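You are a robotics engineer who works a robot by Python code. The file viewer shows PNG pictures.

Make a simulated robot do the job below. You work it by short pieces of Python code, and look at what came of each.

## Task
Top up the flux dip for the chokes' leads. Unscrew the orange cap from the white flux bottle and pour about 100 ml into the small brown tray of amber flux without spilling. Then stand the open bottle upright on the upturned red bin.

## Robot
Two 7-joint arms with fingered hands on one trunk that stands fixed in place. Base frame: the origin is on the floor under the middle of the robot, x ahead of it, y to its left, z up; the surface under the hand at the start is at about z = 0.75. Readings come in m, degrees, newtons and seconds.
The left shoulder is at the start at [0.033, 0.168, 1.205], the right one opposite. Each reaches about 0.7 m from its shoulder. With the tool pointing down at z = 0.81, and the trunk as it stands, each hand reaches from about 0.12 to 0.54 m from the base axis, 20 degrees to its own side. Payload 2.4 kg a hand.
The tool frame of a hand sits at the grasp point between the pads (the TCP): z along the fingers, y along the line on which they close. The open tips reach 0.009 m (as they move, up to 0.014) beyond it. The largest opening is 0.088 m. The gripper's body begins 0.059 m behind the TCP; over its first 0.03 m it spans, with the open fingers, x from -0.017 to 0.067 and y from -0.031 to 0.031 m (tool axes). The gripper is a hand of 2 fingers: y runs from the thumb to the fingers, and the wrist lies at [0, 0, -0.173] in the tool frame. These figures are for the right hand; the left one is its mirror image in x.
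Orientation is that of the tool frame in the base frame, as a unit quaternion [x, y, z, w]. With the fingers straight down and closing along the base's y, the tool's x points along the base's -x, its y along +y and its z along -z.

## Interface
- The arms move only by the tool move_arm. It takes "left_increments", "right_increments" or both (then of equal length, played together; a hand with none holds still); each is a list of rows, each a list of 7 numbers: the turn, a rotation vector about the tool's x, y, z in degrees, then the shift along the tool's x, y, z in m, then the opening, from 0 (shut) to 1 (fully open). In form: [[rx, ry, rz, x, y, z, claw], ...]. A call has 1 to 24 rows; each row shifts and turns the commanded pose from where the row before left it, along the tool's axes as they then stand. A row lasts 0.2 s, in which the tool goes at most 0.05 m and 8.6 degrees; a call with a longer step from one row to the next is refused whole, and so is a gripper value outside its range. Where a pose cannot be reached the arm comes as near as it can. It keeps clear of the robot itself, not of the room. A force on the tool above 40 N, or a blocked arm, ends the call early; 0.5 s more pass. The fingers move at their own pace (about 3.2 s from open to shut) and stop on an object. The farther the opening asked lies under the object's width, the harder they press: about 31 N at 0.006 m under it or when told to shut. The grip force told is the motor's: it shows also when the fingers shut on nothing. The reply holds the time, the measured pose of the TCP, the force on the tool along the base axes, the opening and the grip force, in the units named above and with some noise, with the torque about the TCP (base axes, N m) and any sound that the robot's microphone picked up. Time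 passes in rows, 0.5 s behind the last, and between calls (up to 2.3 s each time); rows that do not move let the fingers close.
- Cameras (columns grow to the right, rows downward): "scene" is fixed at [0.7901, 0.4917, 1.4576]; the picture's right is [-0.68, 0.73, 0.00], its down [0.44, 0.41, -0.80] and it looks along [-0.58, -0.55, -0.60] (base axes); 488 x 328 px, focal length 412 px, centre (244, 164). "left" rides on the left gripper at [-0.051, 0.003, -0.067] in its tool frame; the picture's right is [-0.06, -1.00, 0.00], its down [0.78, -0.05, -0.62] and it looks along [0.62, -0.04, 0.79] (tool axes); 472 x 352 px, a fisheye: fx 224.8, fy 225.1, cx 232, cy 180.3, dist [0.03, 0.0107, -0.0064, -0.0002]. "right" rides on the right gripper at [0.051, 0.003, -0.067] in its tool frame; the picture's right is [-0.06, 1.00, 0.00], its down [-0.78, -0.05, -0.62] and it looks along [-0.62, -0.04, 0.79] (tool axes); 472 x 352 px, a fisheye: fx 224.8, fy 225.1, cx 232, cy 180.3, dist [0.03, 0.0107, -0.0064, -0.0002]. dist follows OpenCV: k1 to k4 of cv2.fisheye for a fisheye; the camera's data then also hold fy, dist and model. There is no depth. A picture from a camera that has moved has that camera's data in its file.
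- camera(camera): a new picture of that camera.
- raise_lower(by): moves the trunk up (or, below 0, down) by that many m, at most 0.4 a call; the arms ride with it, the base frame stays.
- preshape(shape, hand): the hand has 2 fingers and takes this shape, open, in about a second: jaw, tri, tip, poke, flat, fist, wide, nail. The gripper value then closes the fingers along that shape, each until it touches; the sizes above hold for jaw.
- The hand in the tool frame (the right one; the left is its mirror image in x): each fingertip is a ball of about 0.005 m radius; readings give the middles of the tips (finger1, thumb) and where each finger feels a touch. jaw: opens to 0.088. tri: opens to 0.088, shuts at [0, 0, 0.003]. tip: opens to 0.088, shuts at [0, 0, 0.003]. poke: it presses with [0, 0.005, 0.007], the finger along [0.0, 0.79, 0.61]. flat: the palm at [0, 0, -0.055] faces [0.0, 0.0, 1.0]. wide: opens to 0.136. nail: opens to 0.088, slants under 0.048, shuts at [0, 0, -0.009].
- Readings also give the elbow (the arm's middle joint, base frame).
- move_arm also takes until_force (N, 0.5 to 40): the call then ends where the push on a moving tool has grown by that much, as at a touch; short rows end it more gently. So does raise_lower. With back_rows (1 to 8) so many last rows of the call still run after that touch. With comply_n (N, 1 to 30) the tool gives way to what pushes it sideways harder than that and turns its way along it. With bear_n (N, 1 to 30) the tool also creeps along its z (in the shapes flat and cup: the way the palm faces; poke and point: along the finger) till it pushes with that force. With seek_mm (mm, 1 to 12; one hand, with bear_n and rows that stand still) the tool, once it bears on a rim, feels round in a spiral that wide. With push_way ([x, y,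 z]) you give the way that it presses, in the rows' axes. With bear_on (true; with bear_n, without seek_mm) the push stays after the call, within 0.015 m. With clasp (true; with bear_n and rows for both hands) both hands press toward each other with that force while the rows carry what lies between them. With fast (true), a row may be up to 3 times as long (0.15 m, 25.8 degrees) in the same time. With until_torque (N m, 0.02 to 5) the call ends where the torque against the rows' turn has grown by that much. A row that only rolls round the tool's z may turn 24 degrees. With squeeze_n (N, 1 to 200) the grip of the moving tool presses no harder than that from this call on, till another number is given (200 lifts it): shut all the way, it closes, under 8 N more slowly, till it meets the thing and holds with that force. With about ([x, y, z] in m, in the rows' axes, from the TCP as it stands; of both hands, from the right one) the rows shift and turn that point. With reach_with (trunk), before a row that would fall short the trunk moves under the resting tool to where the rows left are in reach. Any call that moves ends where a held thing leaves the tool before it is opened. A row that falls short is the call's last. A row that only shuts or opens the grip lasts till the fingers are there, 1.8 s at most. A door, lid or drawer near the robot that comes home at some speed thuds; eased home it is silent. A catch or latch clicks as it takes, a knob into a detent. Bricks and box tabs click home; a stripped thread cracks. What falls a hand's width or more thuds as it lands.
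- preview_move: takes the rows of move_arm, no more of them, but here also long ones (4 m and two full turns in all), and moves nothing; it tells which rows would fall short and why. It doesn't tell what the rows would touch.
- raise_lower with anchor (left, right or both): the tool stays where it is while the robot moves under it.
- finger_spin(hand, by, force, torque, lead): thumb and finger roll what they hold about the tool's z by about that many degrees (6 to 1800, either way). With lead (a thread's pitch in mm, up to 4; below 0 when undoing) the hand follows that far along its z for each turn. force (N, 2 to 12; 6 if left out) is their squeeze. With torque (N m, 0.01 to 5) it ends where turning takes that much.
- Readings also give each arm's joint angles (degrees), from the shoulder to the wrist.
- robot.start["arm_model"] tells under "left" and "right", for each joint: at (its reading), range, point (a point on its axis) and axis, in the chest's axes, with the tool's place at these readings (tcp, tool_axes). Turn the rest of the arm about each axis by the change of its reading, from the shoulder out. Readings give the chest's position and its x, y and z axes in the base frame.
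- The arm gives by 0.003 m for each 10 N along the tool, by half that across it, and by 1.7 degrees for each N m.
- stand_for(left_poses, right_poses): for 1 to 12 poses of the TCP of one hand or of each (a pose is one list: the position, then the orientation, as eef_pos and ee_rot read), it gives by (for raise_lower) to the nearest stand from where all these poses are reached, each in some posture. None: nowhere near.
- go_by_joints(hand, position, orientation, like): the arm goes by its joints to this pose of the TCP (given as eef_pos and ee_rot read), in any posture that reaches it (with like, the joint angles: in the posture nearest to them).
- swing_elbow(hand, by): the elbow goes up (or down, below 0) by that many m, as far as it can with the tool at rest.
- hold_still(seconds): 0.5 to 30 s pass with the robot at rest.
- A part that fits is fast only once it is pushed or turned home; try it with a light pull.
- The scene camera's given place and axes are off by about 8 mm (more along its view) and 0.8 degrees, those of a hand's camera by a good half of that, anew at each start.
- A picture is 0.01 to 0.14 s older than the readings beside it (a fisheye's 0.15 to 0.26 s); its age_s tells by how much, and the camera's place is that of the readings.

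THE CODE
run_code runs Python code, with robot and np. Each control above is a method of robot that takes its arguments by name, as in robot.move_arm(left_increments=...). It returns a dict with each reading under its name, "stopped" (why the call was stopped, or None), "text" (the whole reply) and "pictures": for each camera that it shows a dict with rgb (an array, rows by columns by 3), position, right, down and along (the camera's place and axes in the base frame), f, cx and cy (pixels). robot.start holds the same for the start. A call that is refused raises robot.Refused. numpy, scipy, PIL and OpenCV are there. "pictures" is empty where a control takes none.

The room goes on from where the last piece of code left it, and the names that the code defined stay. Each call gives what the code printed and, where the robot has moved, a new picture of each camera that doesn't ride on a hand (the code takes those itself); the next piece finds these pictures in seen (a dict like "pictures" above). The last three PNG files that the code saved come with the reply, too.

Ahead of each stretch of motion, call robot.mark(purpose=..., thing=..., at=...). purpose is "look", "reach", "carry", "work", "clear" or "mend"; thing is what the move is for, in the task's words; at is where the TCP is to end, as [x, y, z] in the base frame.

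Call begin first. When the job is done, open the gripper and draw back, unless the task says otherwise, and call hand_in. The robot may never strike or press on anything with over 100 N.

Request:
begin()

```text
The code runs in /workdir/runs/start0.
time: 0.0
left_eef_pos: [0.303, 0.2892, 1.157]
left_ee_rot: [0.0, 1.0, -0.001, -0.001]
left_wrist_force: [-0.4, -0.4, -0.5]
left_wrist_torque: [0.04, -0.06, 0.02]
left_width: 0.0879
left_grasp_force: 0.1
left_shape: jaw
left_fingertips: [[-0.0002, 0.0488, 0.0028], [0.0, -0.0497, 0.0031]]
left_joint angles: [93.3, 76.0, -61.7, 117.4, 104.2, -115.2, 134.6]
left_elbow: [0.1231, 0.4248, 1.2224]
right_eef_pos: [0.3582, 0.0032, 1.1513]
right_ee_rot: [0.0, 1.0, 0.0, 0.0]
right_wrist_force: [-0.2, -1.1, 0.3]
right_wrist_torque: [0.0, -0.01, -0.01]
right_width: 0.0882
right_grasp_force: 0.1
right_shape: jaw
right_fingertips: [[-0.0001, 0.0489, 0.0046], [-0.0002, -0.0494, 0.0035]]
right_joint angles: [93.0, 15.9, -64.5, 98.0, 93.8, -115.2, -7.0]
right_elbow: [0.2961, -0.2173, 1.2175]
trunk travel left (down, up): [-0.435, 0.415]
chest position: [0.0161, 0.0015, 1.2059]
chest axes: [[0.9986, -0.0003, -0.0531], [0.0002, 1.0, -0.0013], [0.0531, 0.0013, 0.9986]]
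at 0 s; pictures: scene
```

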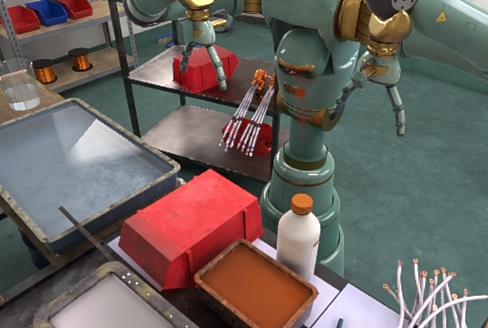

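```python
from PIL import Image
import cv2, json
print(robot.start.keys())
print(robot.start['arm_model'])
pics={}
for c in ['scene','left','right']:
    r=robot.camera(camera=c)
    p=r['pictures'][c]; pics[c]=p
    print(c,{k:v for k,v in p.items() if k!='rgb'})
    Image.fromarray(p['rgb']).resize((p['rgb'].shape[1]*3,p['rgb'].shape[0]*3),Image.LANCZOS).save(f'{c}0.png')
print(r['text'])
```

```text
dict_keys(['stopped', 'text', 'time', 'left_eef_pos', 'left_ee_rot', 'left_wrist_force', 'left_wrist_torque', 'left_width', 'left_grasp_force', 'left_shape', 'left_fingertips', 'left_joint angles', 'left_elbow', 'right_eef_pos', 'right_ee_rot', 'right_wrist_force', 'right_wrist_torque', 'right_width', 'right_grasp_force', 'right_shape', 'right_fingertips', 'right_joint angles', 'right_elbow', 'trunk travel left (down, up)', 'chest position', 'chest axes', 'pictures', 'arm_model'])
{'left': {'at': [93.32, 76.01, -61.67, 117.41, 104.19, -115.18, 134.6], 'range': [[-66.0, 170.0], [-23.0, 147.0], [-147.0, 147.0], [2.0, 144.0], [-164.0, 164.0], [-115.0, 115.0], [-172.0, 172.0]], 'point': [[0.0161, 0.1021, 0.0004], [0.0161, 0.1662, 0.0005], [0.0357, 0.245, 0.0018], [0.104, 0.4228, 0.0193], [0.1698, 0.3929, 0.063], [0.275, 0.2849, 0.1409], [0.278, 0.285, 0.086]], 'axis': [[0.0001, -1.0, -0.0013], [-0.0612, -0.0013, 0.9981], [-0.2412, -0.9703, -0.0161], [0.5134, -0.1136, -0.8506], [-0.62, 0.6362, -0.4592], [-0.701, -0.712, -0.0399], [-0.0551, -0.0017, 0.9985]], 'slides': [False, False, False, False, False, False, False], 'tcp': [0.2845, 0.2852, -0.0319], 'tool_axes': [[-0.9985, 0.0, -0.0551], [-0.0001, 1.0, 0.0017], [0.0551, 0.0017, -0.9985]]}, 'right': {'at': [93.0, 15.86, -64.51, 98.03, 93.76, -115.24, -7.02], 'range': [[-66.0, 170.0], [-23.0, 147.0], [-147.0, 147.0], [2.0, 144.0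], [-164.0, 164.0], [-115.0, 115.0], [-172.0, 172.0]], 'point': [[0.0161, -0.1053, 0.0001], [0.0161, -0.1694, 0.0], [0.094, -0.1916, 0.0043], [0.2819, -0.2194, 0.0266], [0.3158, -0.1519, 0.0643], [0.3304, 0.0004, 0.1378], [0.3335, 0.0005, 0.0829]], 'axis': [[0.0001, -1.0, -0.0013], [0.0556, 0.0013, -0.9985], [0.9605, -0.2732, 0.0531], [-0.1676, -0.4152, 0.8942], [0.086, 0.8974, 0.4328], [0.991, -0.1218, 0.0557], [0.0562, 0.0009, -0.9984]], 'slides': [False, False, False, False, False, False, False], 'tcp': [0.3401, 0.0006, -0.035], 'tool_axes': [[-0.9984, -0.0004, -0.0562], [-0.0004, 1.0, 0.0008], [0.0562, 0.0009, -0.9984]]}}
scene {'position': array([0.7901, 0.4917, 1.4576]), 'right': array([-0.6829,  0.7305,  0.    ]), 'down': array([ 0.4393,  0.4107, -0.799 ]), 'along': array([-0.5837, -0.5456, -0.6014]), 'f': 412.3, 'cx': 244.0, 'cy': 164.0, 'age_s': 0.039}
left {'position': array([0.3536, 0.2911, 1.2236]), 'right': array([ 6.170e-02, -9.981e-01,  3.000e-04]), 'down': array([-0.783 , -0.0482,  0.6201]), 'along': array([-0.6189, -0.0385, -0.7845]), 'f': 224.8, 'cx': 232.0, 'cy': 180.3, 'fy': 225.1, 'dist': array([ 0.03  ,  0.0107, -0.0064, -0.0002]), 'model': 'fisheye', 'age_s': 0.223}
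right {'position': array([0.306 , 0.0063, 1.2196]), 'right': array([ 0.0628,  0.998 , -0.0021]), 'down': array([ 0.7843, -0.0481,  0.6185]), 'along': array([ 0.6172, -0.0405, -0.7858]), 'f': 224.8, 'cx': 232.0, 'cy': 180.3, 'fy': 225.1, 'dist': array([ 0.03  ,  0.0107, -0.0064, -0.0002]), 'model': 'fisheye', 'age_s': 0.17}
taken
at 0 s; pictures: scene0.png, left0.png, right0.png
```

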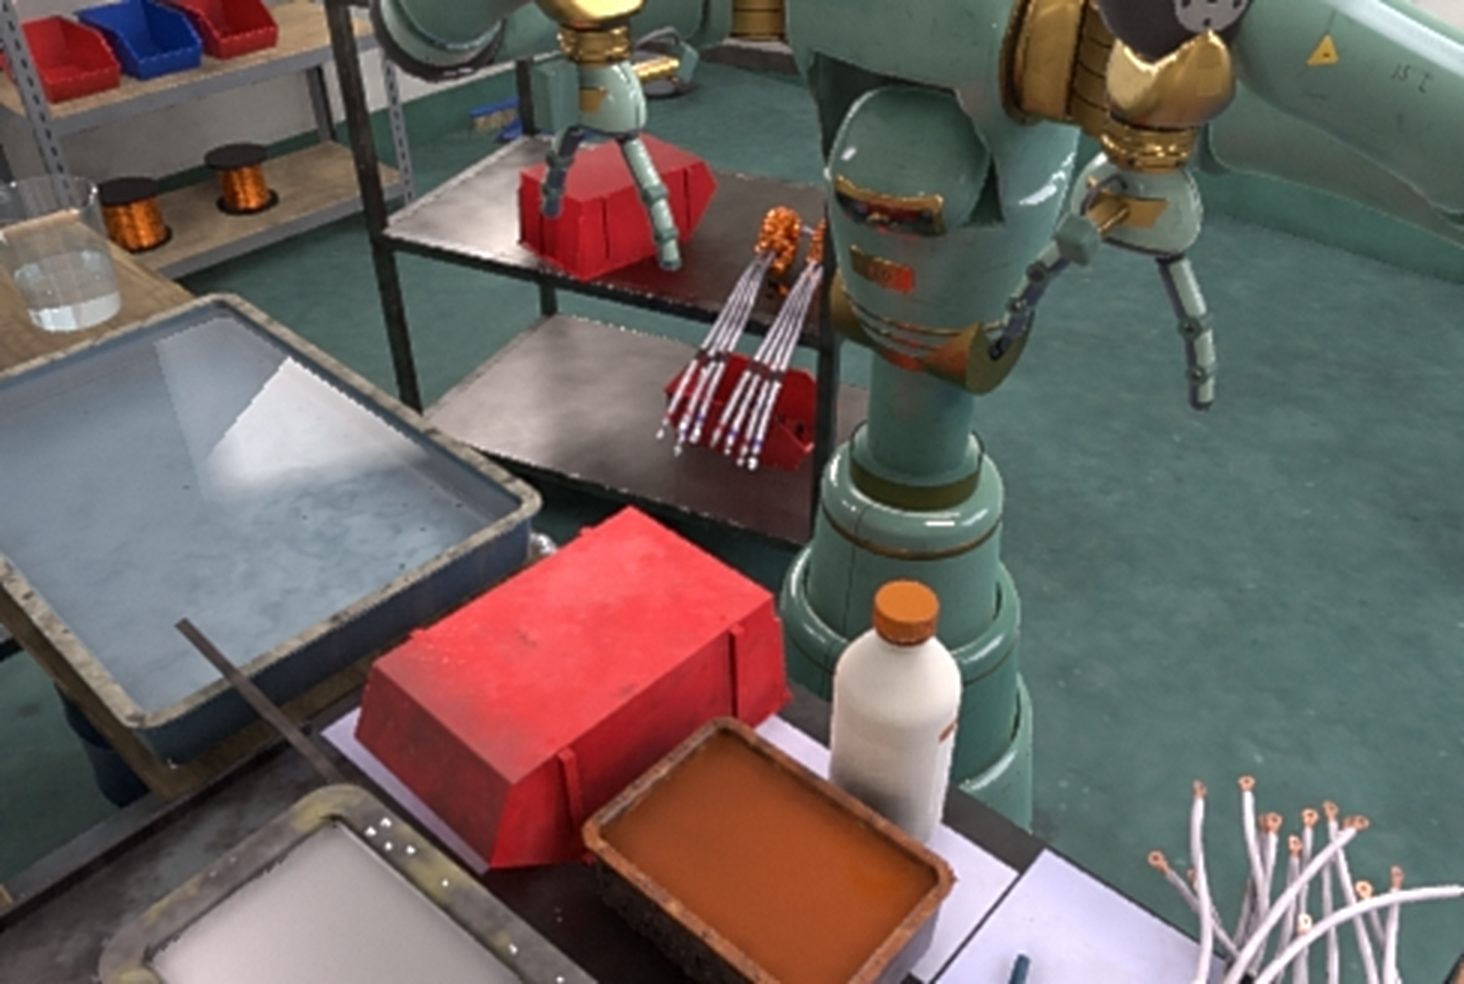

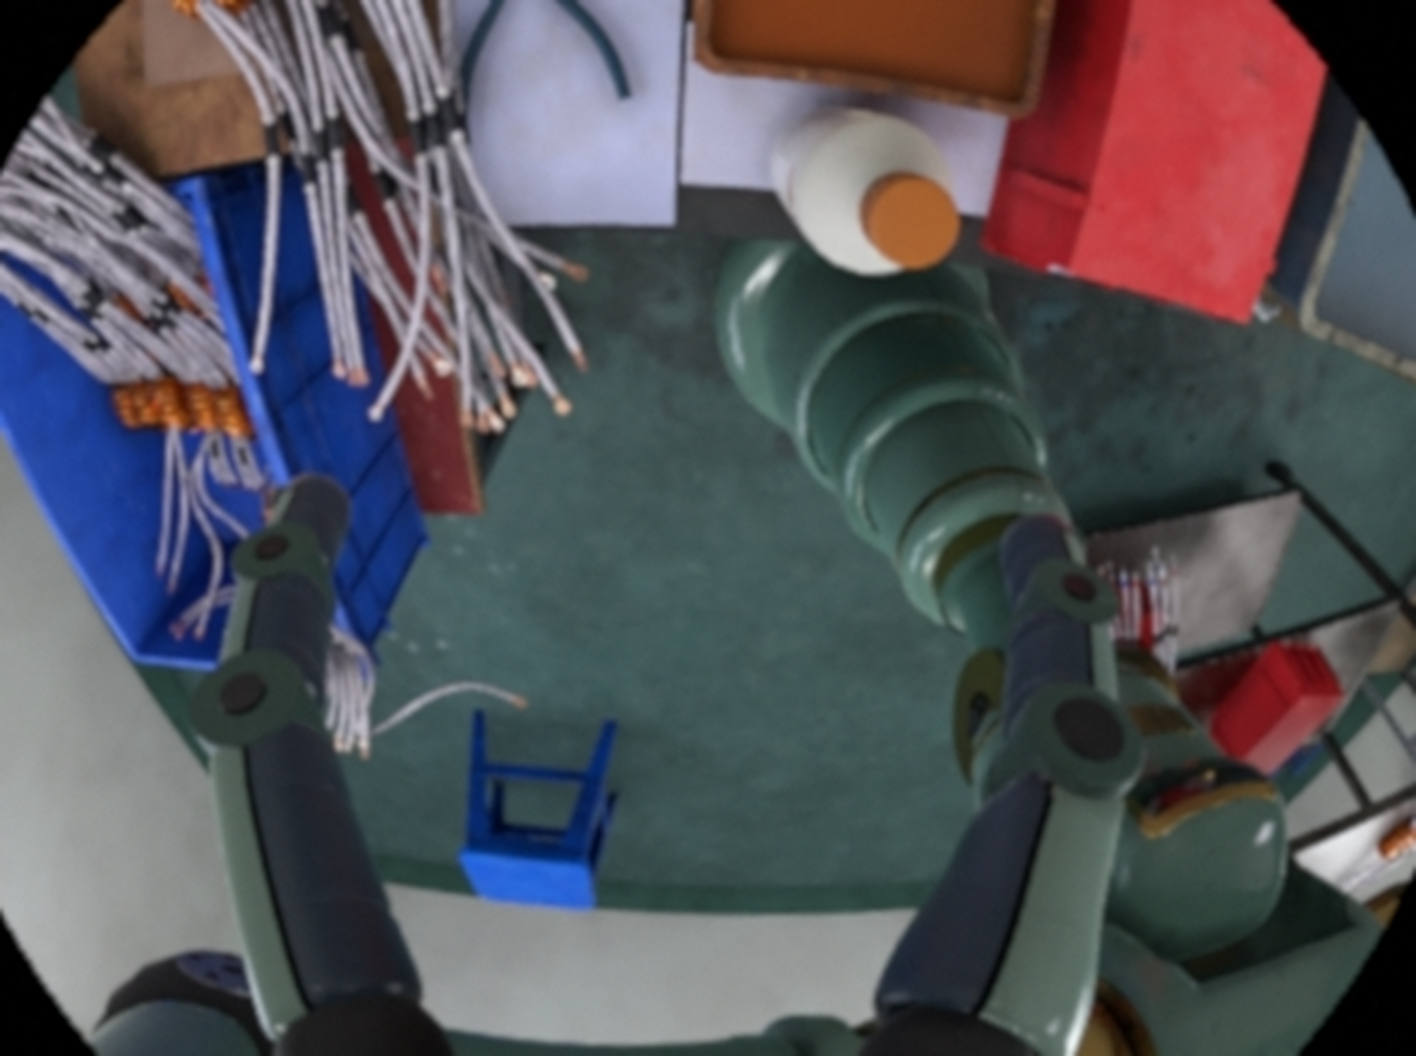

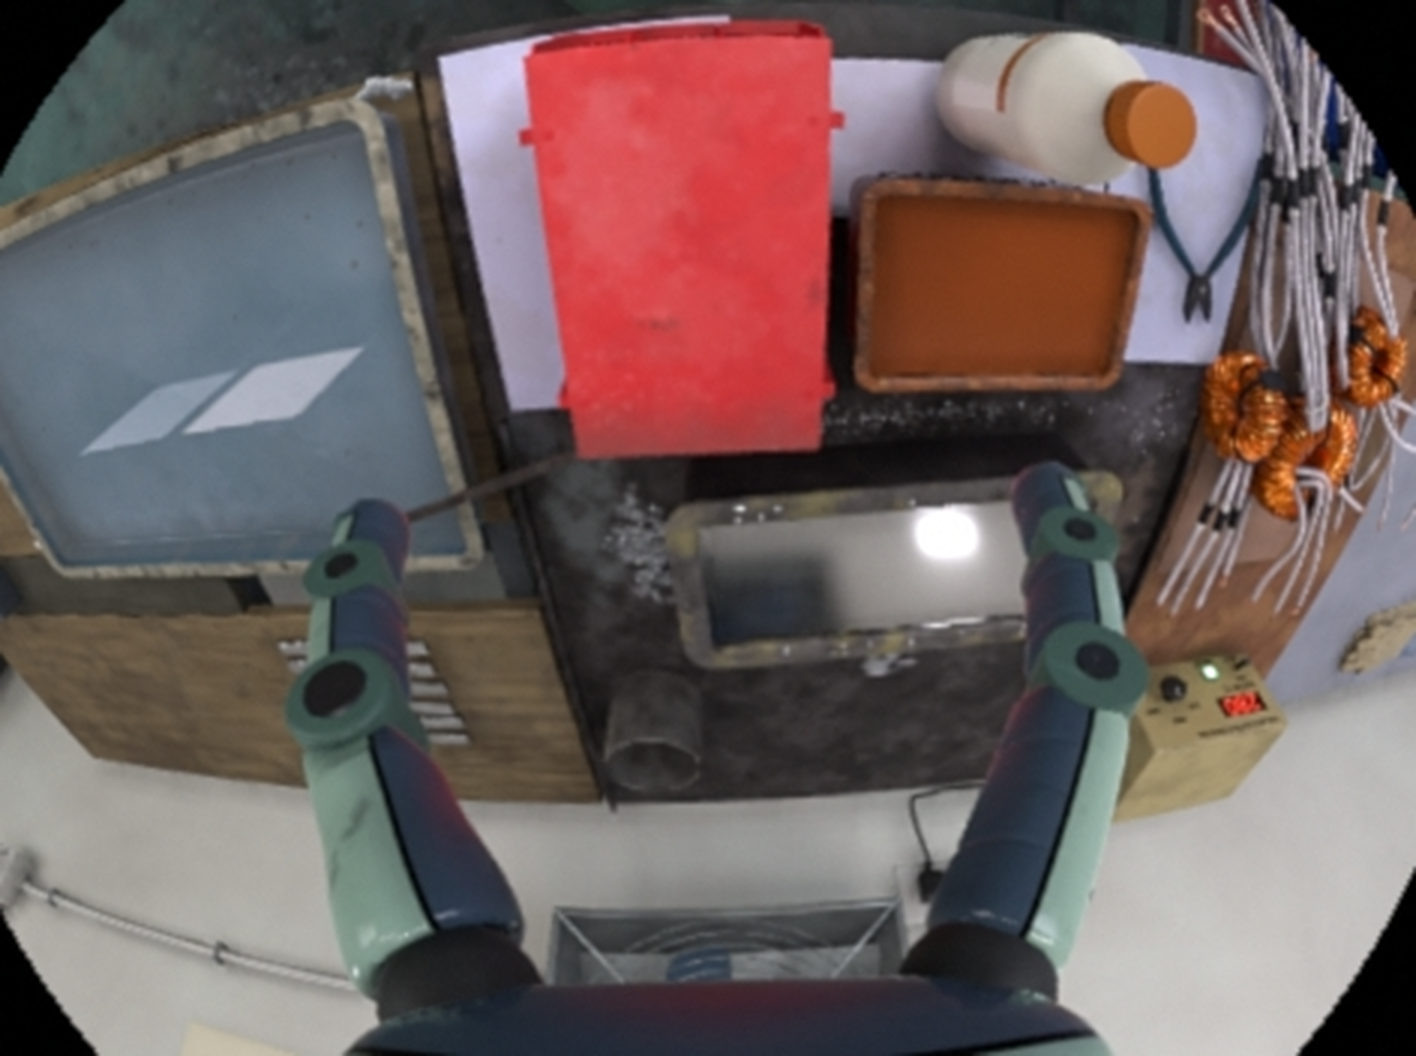

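```python
from scipy.spatial.transform import Rotation as Rot
from PIL import ImageDraw
def grab(c,n=6):
    ps=[robot.camera(camera=c)['pictures'][c] for i in range(n)]
    p=dict(ps[-1]); p['rgb']=np.mean([q['rgb'].astype(float) for q in ps],0).round().astype(np.uint8)
    for k in ['position','right','down','along']:
        p[k]=np.mean([q[k] for q in ps],0)
    return p
def ray(p,u,v):
    if p.get('model')=='fisheye':
        K=np.array([[p['f'],0,p['cx']],[0,p['fy'],p['cy']],[0,0,1.]])
        xd=(u-p['cx'])/p['f']; yd=(v-p['cy'])/p['fy']; td=np.hypot(xd,yd); k=p['dist']; t=td
        for i in range(20): t=td/(1+k[0]*t**2+k[1]*t**4+k[2]*t**6+k[3]*t**8)
        s=np.sin(t)/max(td,1e-9); x,y,z=xd*s,yd*s,np.cos(t)
    else:
        x=(u-p['cx'])/p['f']; y=(v-p['cy'])/p['f']; z=1
    d=x*p['right']+y*p['down']+z*p['along']
    return np.array(p['position']),d/np.linalg.norm(d)
def proj(p,X):
    X=np.atleast_2d(X)-p['position']
    x=X@p['right']; y=X@p['down']; z=X@p['along']
    if p.get('model')=='fisheye':
        r=np.hypot(x,y); t=np.arctan2(r,z); k=p['dist']
        td=t*(1+k[0]*t**2+k[1]*t**4+k[2]*t**6+k[3]*t**8)
        return np.c_[p['cx']+p['f']*td*x/r,p['cy']+p['fy']*td*y/r]
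    return np.c_[p['cx']+p['f']*x/z,p['cy']+p['f']*y/z]
def tri(obs):
    A=np.zeros((3,3)); b=np.zeros(3); rs=[]
    for p,u,v in obs:
        o,d=ray(p,u,v); M=np.eye(3)-np.outer(d,d); A+=M; b+=M@o; rs.append((o,M))
    X=np.linalg.solve(A,b)
    return X,[round(float(np.linalg.norm(M@(X-o))),4) for o,M in rs]
def onz(p,u,v,z):
    o,d=ray(p,u,v); return o+d*(z-o[2])/d[2]
def zoom(p,box,name,s=8,pts=None,grid=10):
    x0,y0,x1,y1=box
    im=Image.fromarray(p['rgb']).crop(box).resize(((x1-x0)*s,(y1-y0)*s),Image.BICUBIC)
    d=ImageDraw.Draw(im)
    if grid:
        for x in range((x0+grid-1)//grid*grid,x1,grid):
            X=(x-x0+.5)*s; d.line([X,0,X,8],fill='yellow'); d.text((X+2,8),str(x),fill='yellow')
            for y in range((y0+grid-1)//grid*grid,y1,grid):
                Y=(y-y0+.5)*s; d.ellipse([X-1,Y-1,X+1,Y+1],fill='cyan')
        for y in range((y0+grid-1)//grid*grid,y1,grid):
            Y=(y-y0+.5)*s; d.line([0,Y,8,Y],fill='yellow'); d.text((10,Y-4),str(y),fill='yellow')
    if pts is not None:
        for u,v in pts:
            X=(u-x0+.5)*s;Y=(v-y0+.5)*s; d.ellipse([X-1,Y-1,X+1,Y+1],fill='lime')
    im.save(name)
P0={c:grab(c) for c in ['scene','left','right']}
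zoom(P0['scene'],(250,180,350,300),'a.png')
zoom(P0['left'],(235,10,345,110),'b.png')
zoom(P0['right'],(295,0,415,80),'c.png')
for c in P0: print(P0[c]['position'])
```

```text
[0.7901 0.4917 1.4576]
[0.3536 0.2911 1.2236]
[0.306  0.0063 1.2196]
at 0 s; pictures: a.png, b.png, c.png
```

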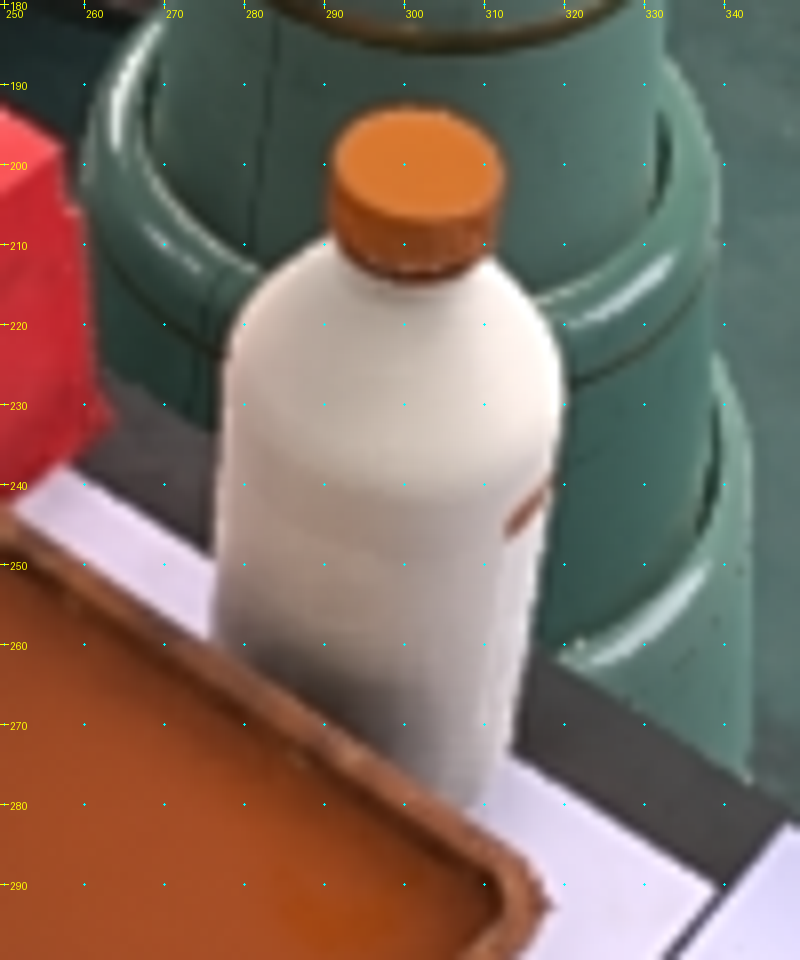

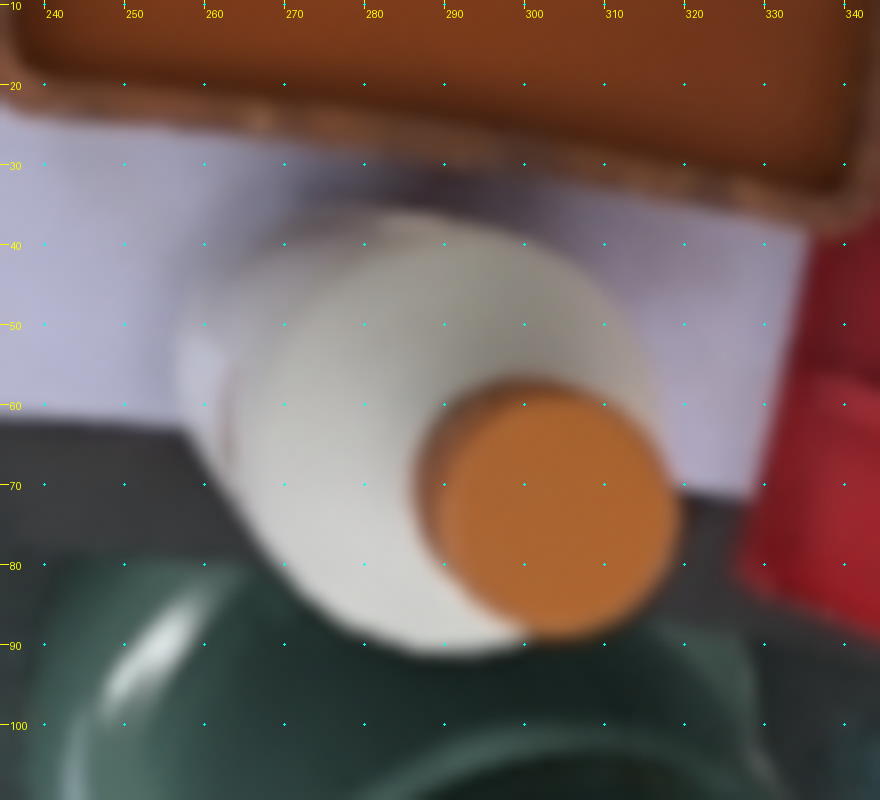

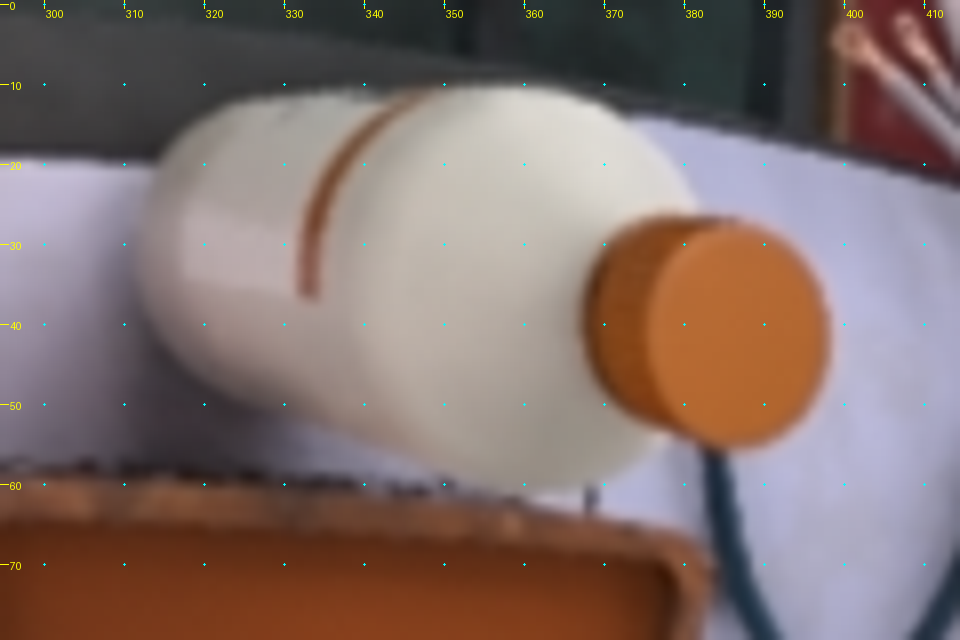

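```python
S,L,R=P0['scene'],P0['left'],P0['right']
print('cap',tri([(S,301.8,199.7),(L,304.4,74),(R,386.8,41.3)]))
print('cap LR',tri([(L,304.4,74),(R,386.8,41.3)]))
print('cap SR',tri([(S,301.8,199.7),(R,386.8,41.3)]))
print('cap SL',tri([(S,301.8,199.7),(L,304.4,74)]))
zoom(S,(100,160,360,328),'a.png',s=5)
zoom(L,(140,0,460,130),'b.png',s=4)
zoom(R,(135,0,425,170),'c.png',s=5)
```

```text
cap (array([0.31000195, 0.19467678, 0.95617804]), [0.0073, 0.007, 0.0007])
cap LR (array([0.30853498, 0.19961554, 0.94976969]), [0.0009, 0.0009])
cap SR (array([0.31119131, 0.18999683, 0.95992713]), [0.0026, 0.0026])
cap SL (array([0.31086402, 0.19507796, 0.95713063]), [0.0071, 0.0071])
at 0 s; pictures: a.png, b.png, c.png
```

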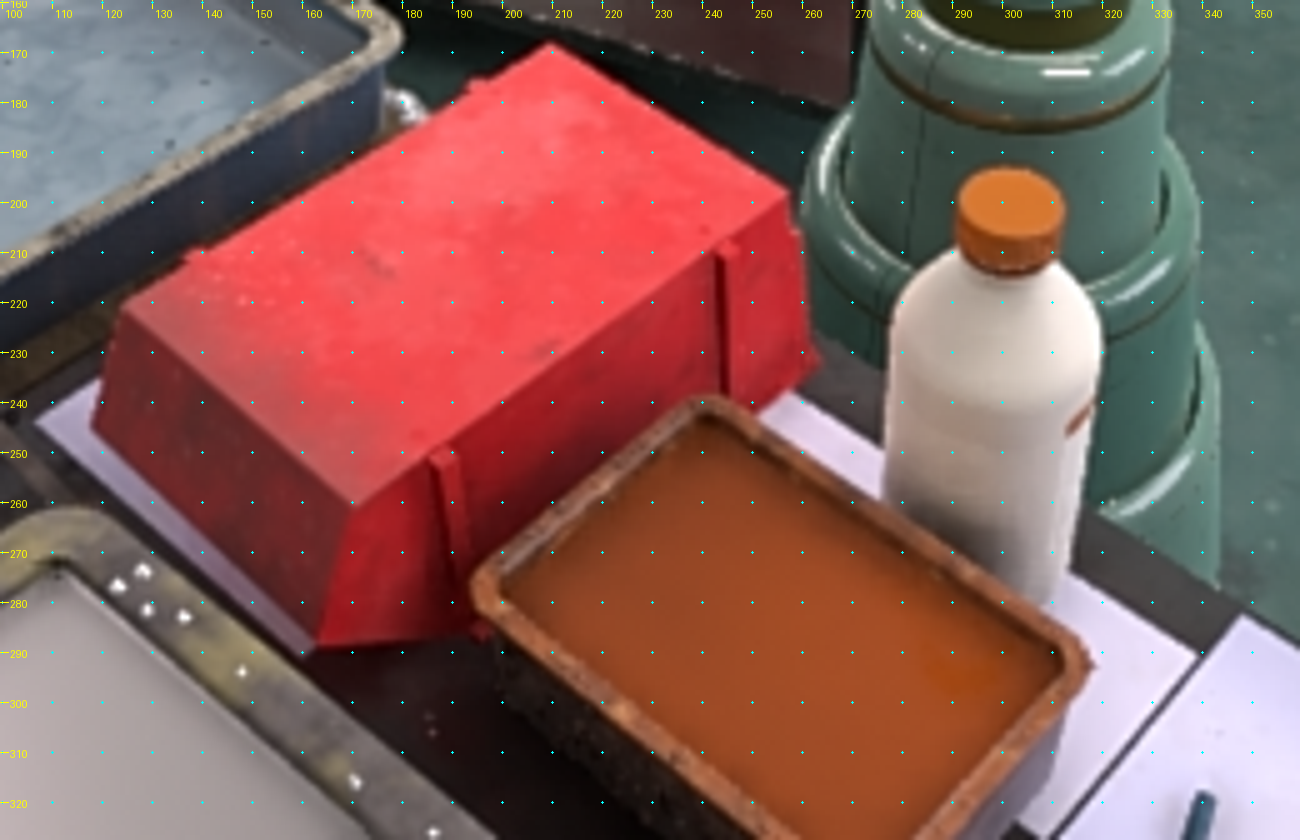

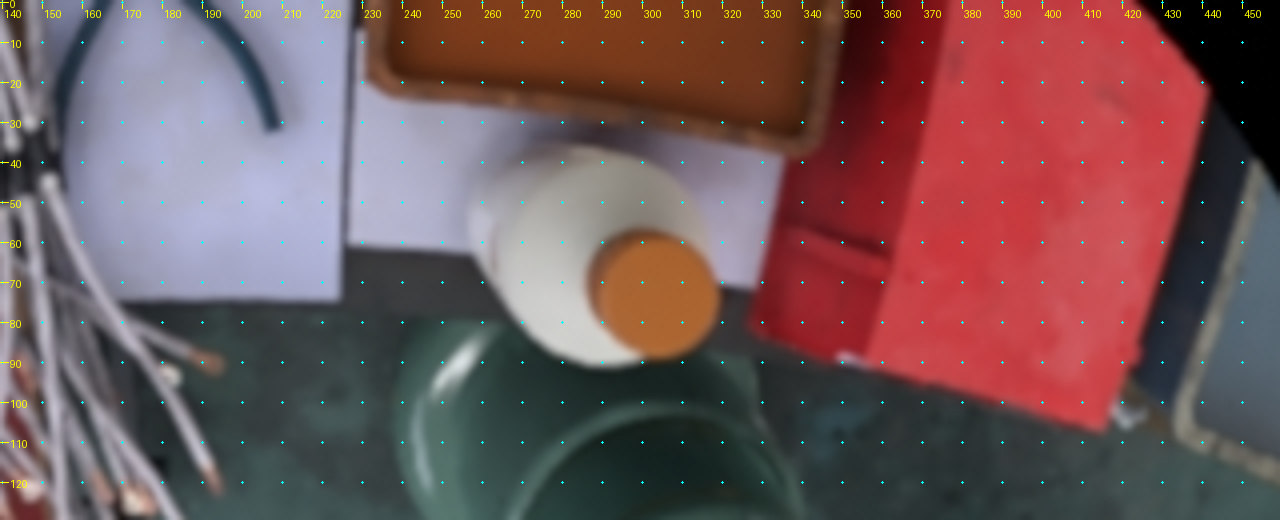

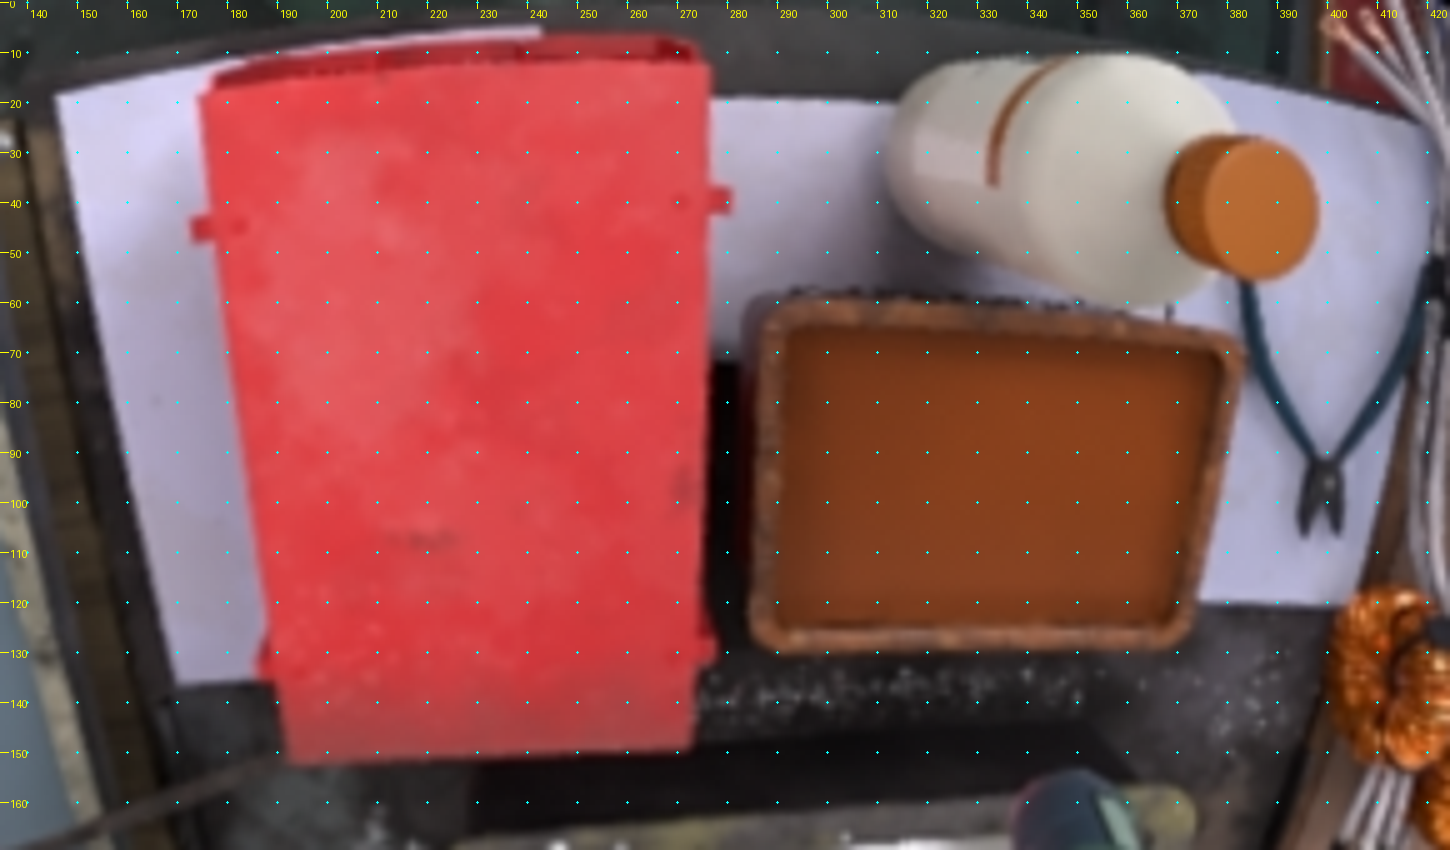

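```python
st=robot.start
def T(r,h): return np.array(r[h+'_eef_pos']),Rot.from_quat(r[h+'_ee_rot'])
tips={}
for h in ['left','right']:
    p,q=T(st,h); tips[h]=p+q.apply(np.array([[0,.049,.003],[0,-.0497,.003]]))
print(tips)
al=np.vstack([tips['left'],tips['right']])
print(proj(S,al),proj(L,tips['left']),proj(R,tips['right']))
zoom(S,(165,0,425,145),'a.png',s=6,pts=proj(S,al))
zoom(L,(60,140,400,260),'b.png',s=4,pts=proj(L,tips['left']))
zoom(R,(60,140,400,260),'c.png',s=4,pts=proj(R,tips['right']))
```

```text
{'left': array([[0.3029939 , 0.3381939 , 1.15390201],
       [0.3029941 , 0.2394941 , 1.15409941]]), 'right': array([[ 0.3582,  0.0522,  1.1483],
       [ 0.3582, -0.0465,  1.1483]])}
[[409.08489823 138.2642465 ]
 [345.22996247 112.79464952]
 [228.1198046   89.12740977]
 [188.66422789  71.79771946]] [[110.23141457 166.03943796]
 [346.0757399  177.97246058]] [[349.35882764 167.49166093]
 [118.91127953 178.87742825]]
at 0 s; pictures: a.png, b.png, c.png
```

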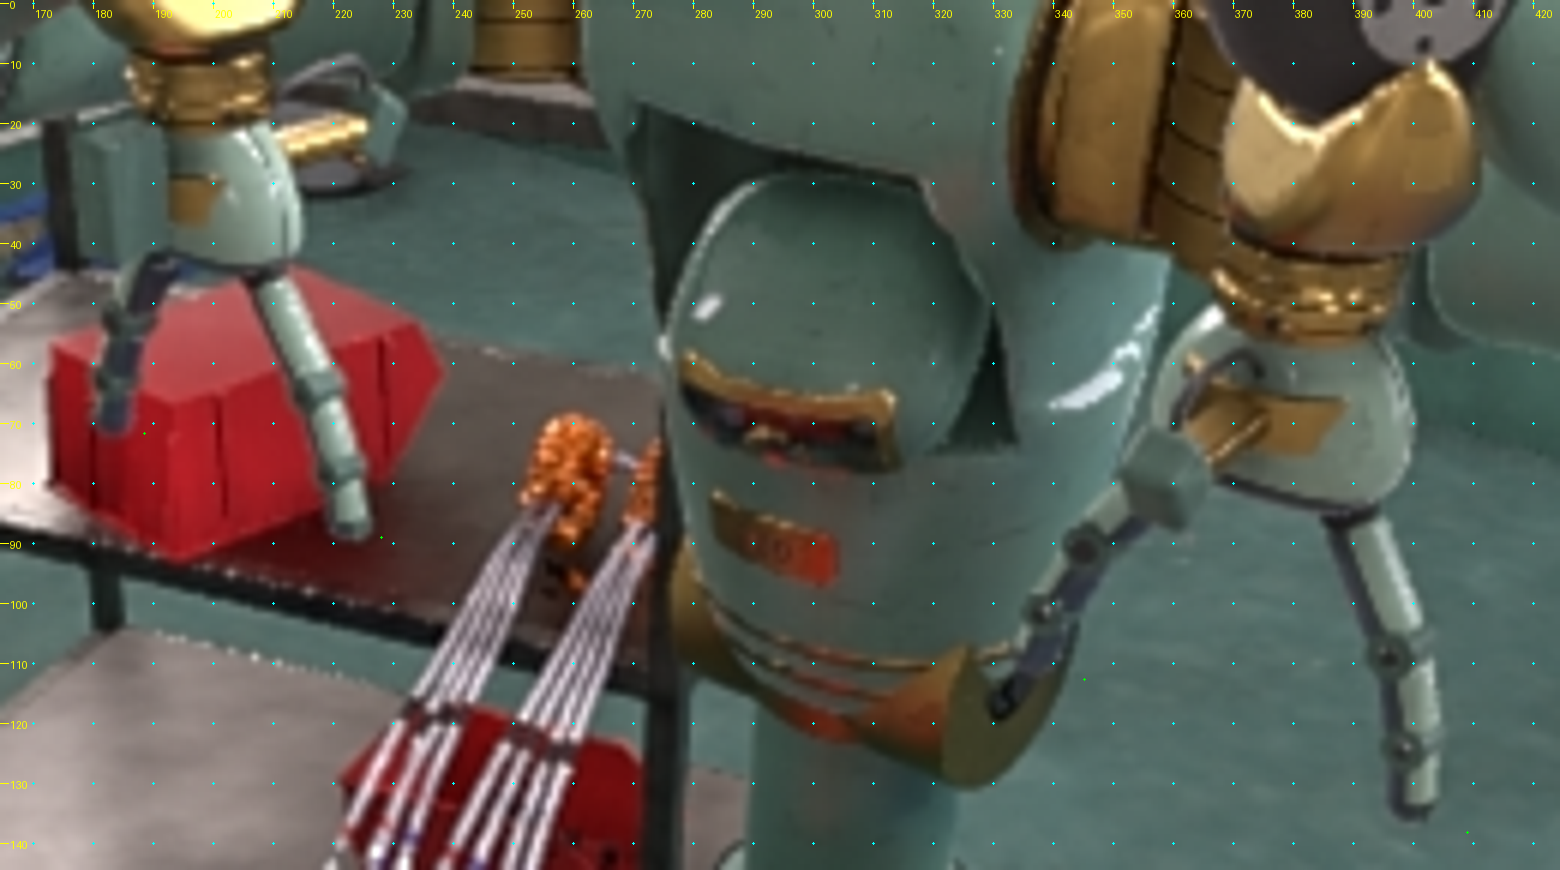

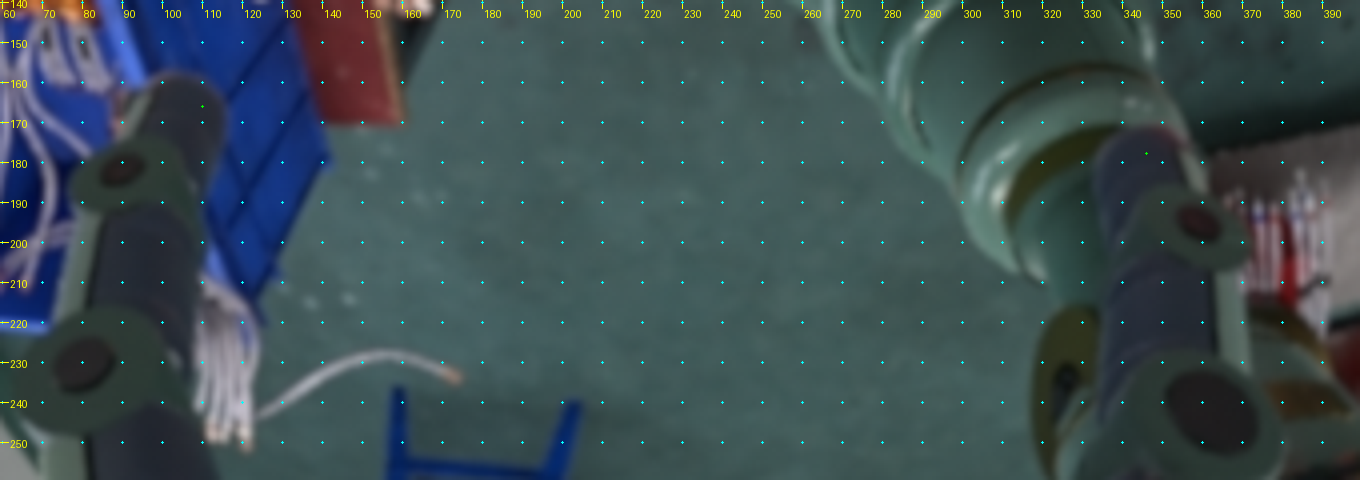

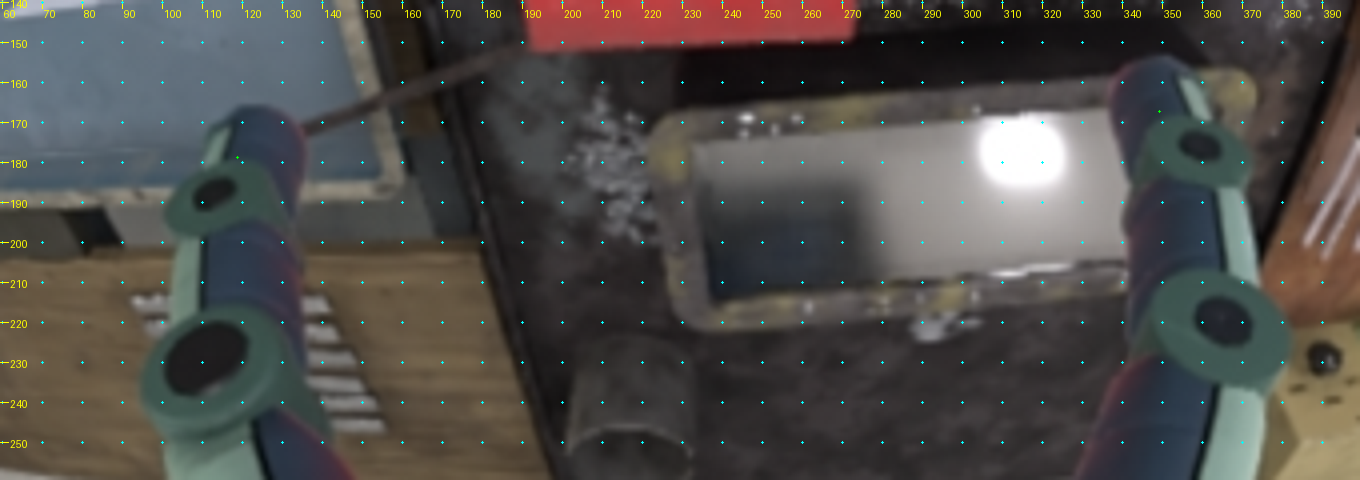

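```python
from scipy.optimize import least_squares
def adj(p,x):
    q=dict(p); M=np.c_[p['right'],p['down'],p['along']]
    M2=M@Rot.from_rotvec(x[:3]).as_matrix()
    q['right'],q['down'],q['along']=M2.T; q['position']=p['position']+M@x[3:6]; return q
pts={
'cap':dict(S=(301.8,199.7),L=(304.4,74),R=(386.8,41.3)),
'binNR':dict(S=(210,167.5),L=(415.5,107.5),R=(174,18)),
'binNL':dict(S=(257.5,197.7),L=(356,91.5),R=(276.5,12)),
'binFL':dict(S=(170.5,260.5),R=(273,149.3)),
'binFR':dict(S=(124,220.3),R=(192,152.5)),
'trNR':dict(S=(241,241.5),L=(340.5,33.5),R=(291.5,65.5)),
'trNL':dict(S=(312,291),L=(237,17.5),R=(378,70.5)),
'trFR':dict(S=(199.5,277),R=(290.5,124)),
'pap1':dict(S=(338.8,290.3),L=(226.3,60.5)),
'pap2':dict(S=(348,282.2),L=(224.7,74.3)),
'plier':dict(S=(340.5,318.5),L=(208,32)),
'pap3':dict(S=(106.3,244),R=(169.7,136.7)),
}
known=[('S',al[0],(400,133),1),('S',al[1],(337.5,108.5),1.5),('S',al[2],(223,86.5),1),('S',al[3],(183.2,69),1),
('L',al[0],(105,167),3),('L',al[1],(345,181),3),('R',al[2],(348,164),3),('R',al[3],(123.5,176),3)]
C={'S':S,'L':L,'R':R}; names=list(pts)
def res(x):
    cs={k:adj(C[k],x[6*i:6*i+6]) for i,k in enumerate('SLR')}
    r=[]
    for i,k in enumerate('SLR'):
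        s=1 if k=='S' else .6
        r+=list(x[6*i:6*i+3]/(np.radians(.55)*s))+list(x[6*i+3:6*i+6]/(np.array([.005,.005,.008])*s))
    for j,n in enumerate(names):
        X=x[18+3*j:21+3*j]
        for k,uv in pts[n].items(): r+=list((proj(cs[k],X)[0]-uv)/.6)
    for k,X,uv,s in known: r+=list((proj(cs[k],X)[0]-uv)/s)
    Z={n:x[20+3*j] for j,n in enumerate(names)}
    for g in [['binNR','binNL','binFL','binFR'],['trNR','trNL','trFR'],['pap1','pap2','pap3']]:
        m=np.mean([Z[n] for n in g]); r+=[(Z[n]-m)/.001 for n in g]
    return np.array(r)
x0=np.r_[np.zeros(18),np.concatenate([tri([(C[k],*uv) for k,uv in pts[n].items()])[0] for n in names])]
so=least_squares(res,x0); x=so.x
print(so.cost); cov=np.linalg.inv(so.jac.T@so.jac); sd=np.sqrt(np.diag(cov))
np.set_printoptions(precision=4,suppress=True,linewidth=160)
for i,k in enumerate('SLR'): print(k,np.degrees(x[6*i:6*i+3]),x[6*i+3:6*i+6])
for j,n in enumerate(names): print(n,x[18+3*j:21+3*j],sd[18+3*j:21+3*j])
CAL={'scene':x[0:6],'left':x[6:12],'right':x[12:18]}
Sa,La,Ra=adj(S,CAL['scene']),adj(L,CAL['left']),adj(R,CAL['right'])
```

```text
7.952905187002988
S [-0.2392  0.4666  0.3371] [ 0.0037  0.0036 -0.0084]
L [ 0.1854 -0.0268 -0.2466] [ 0.0017 -0.0011  0.0023]
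R [-0.0972 -0.0014  0.0883] [-0.0009  0.0014 -0.0033]
cap [0.3091 0.2001 0.9518] [0.0012 0.001  0.0018]
binNR [ 0.2804 -0.079   0.8635] [0.0017 0.002  0.0026]
binNL [0.2823 0.0712 0.8629] [0.0015 0.0014 0.0024]
binFL [0.5204 0.0678 0.8629] [0.0016 0.0016 0.0024]
binFR [ 0.5177 -0.0837  0.8627] [0.0018 0.0022 0.0025]
trNR [0.3729 0.1049 0.8214] [0.0015 0.0015 0.0027]
trNL [0.3716 0.2829 0.821 ] [0.0016 0.0013 0.0027]
trFR [0.4891 0.1083 0.8209] [0.0017 0.0016 0.0027]
pap1 [0.2868 0.2973 0.7494] [0.0022 0.0016 0.0037]
pap2 [0.2572 0.2998 0.7493] [0.0023 0.0016 0.0037]
plier [0.3437 0.3355 0.7568] [0.0021 0.0016 0.004 ]
pap3 [ 0.5362 -0.1597  0.7491] [0.0022 0.0031 0.0036]
at 0 s; pictures: none, as the robot has not moved
```

```python
B=np.array([.3091,.2001])
def circ(c,r,z,n=60):
    a=np.linspace(0,2*np.pi,n,endpoint=False); return np.c_[c[0]+r*np.cos(a),c[1]+r*np.sin(a),np.full(n,z)]
mod=np.vstack([circ(B,.0195,.952),circ(B,.0195,.932),circ(B,.040,.890,100),circ(B,.040,.752,100)])
zoom(Sa,(250,180,350,300),'a.png',pts=proj(Sa,mod),grid=0)
zoom(La,(235,10,345,110),'b.png',pts=proj(La,mod),grid=0)
zoom(Ra,(295,0,415,80),'c.png',pts=proj(Ra,mod),grid=0)
```

```text
at 0 s; pictures: a.png, b.png, c.png
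```

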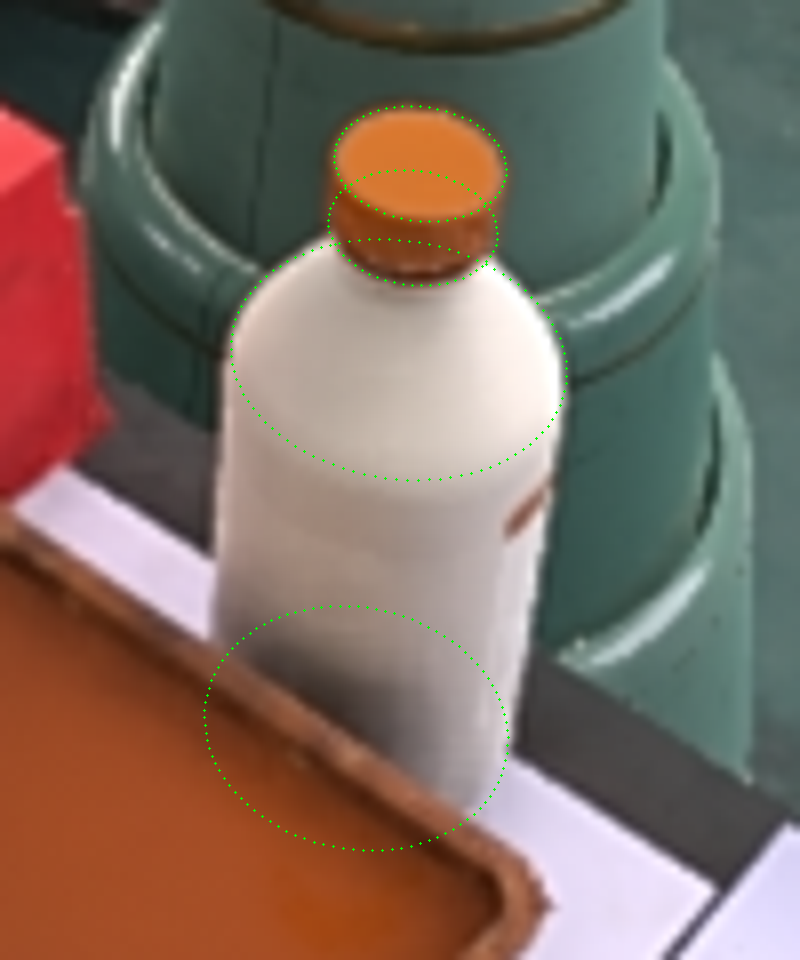

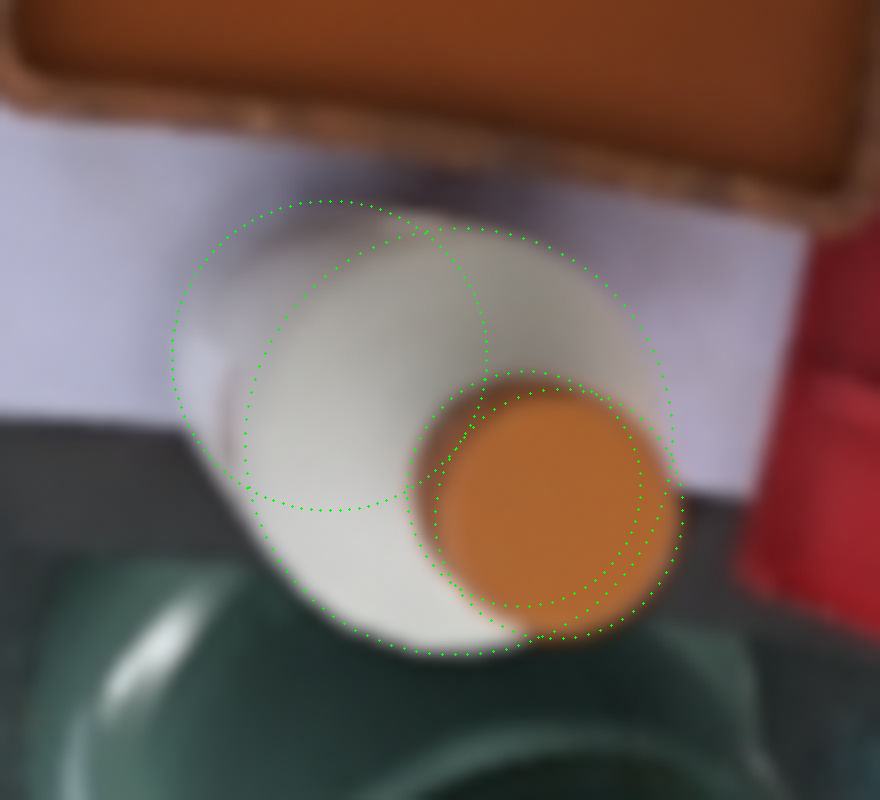

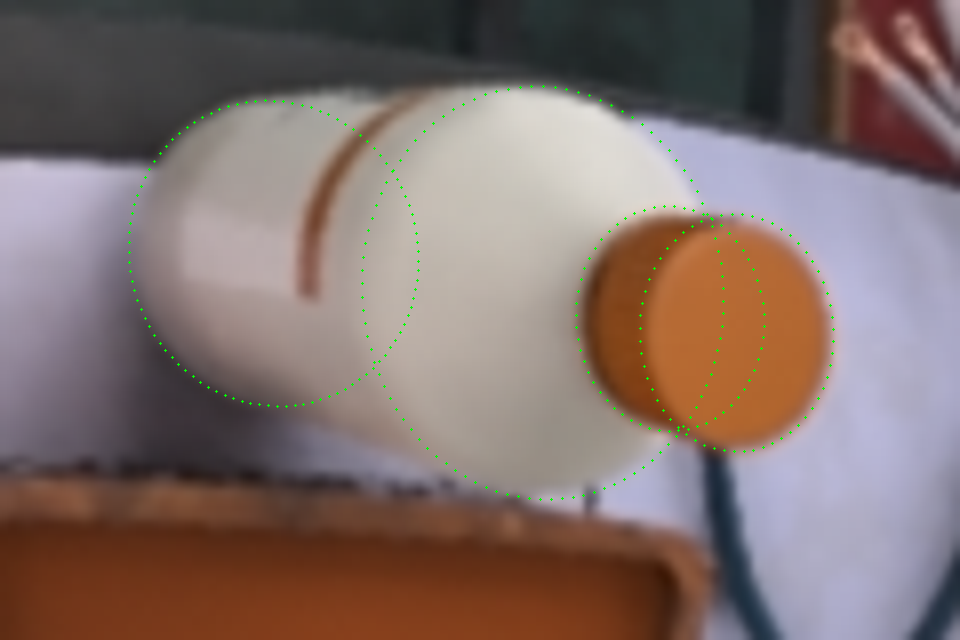

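```python
zoom(S,(370,245,488,328),'a.png',s=10)
zoom(L,(60,0,215,160),'b.png',s=7)
zoom(R,(380,0,472,215),'c.png',s=6)
```

```text
at 0 s; pictures: a.png, b.png, c.png
```

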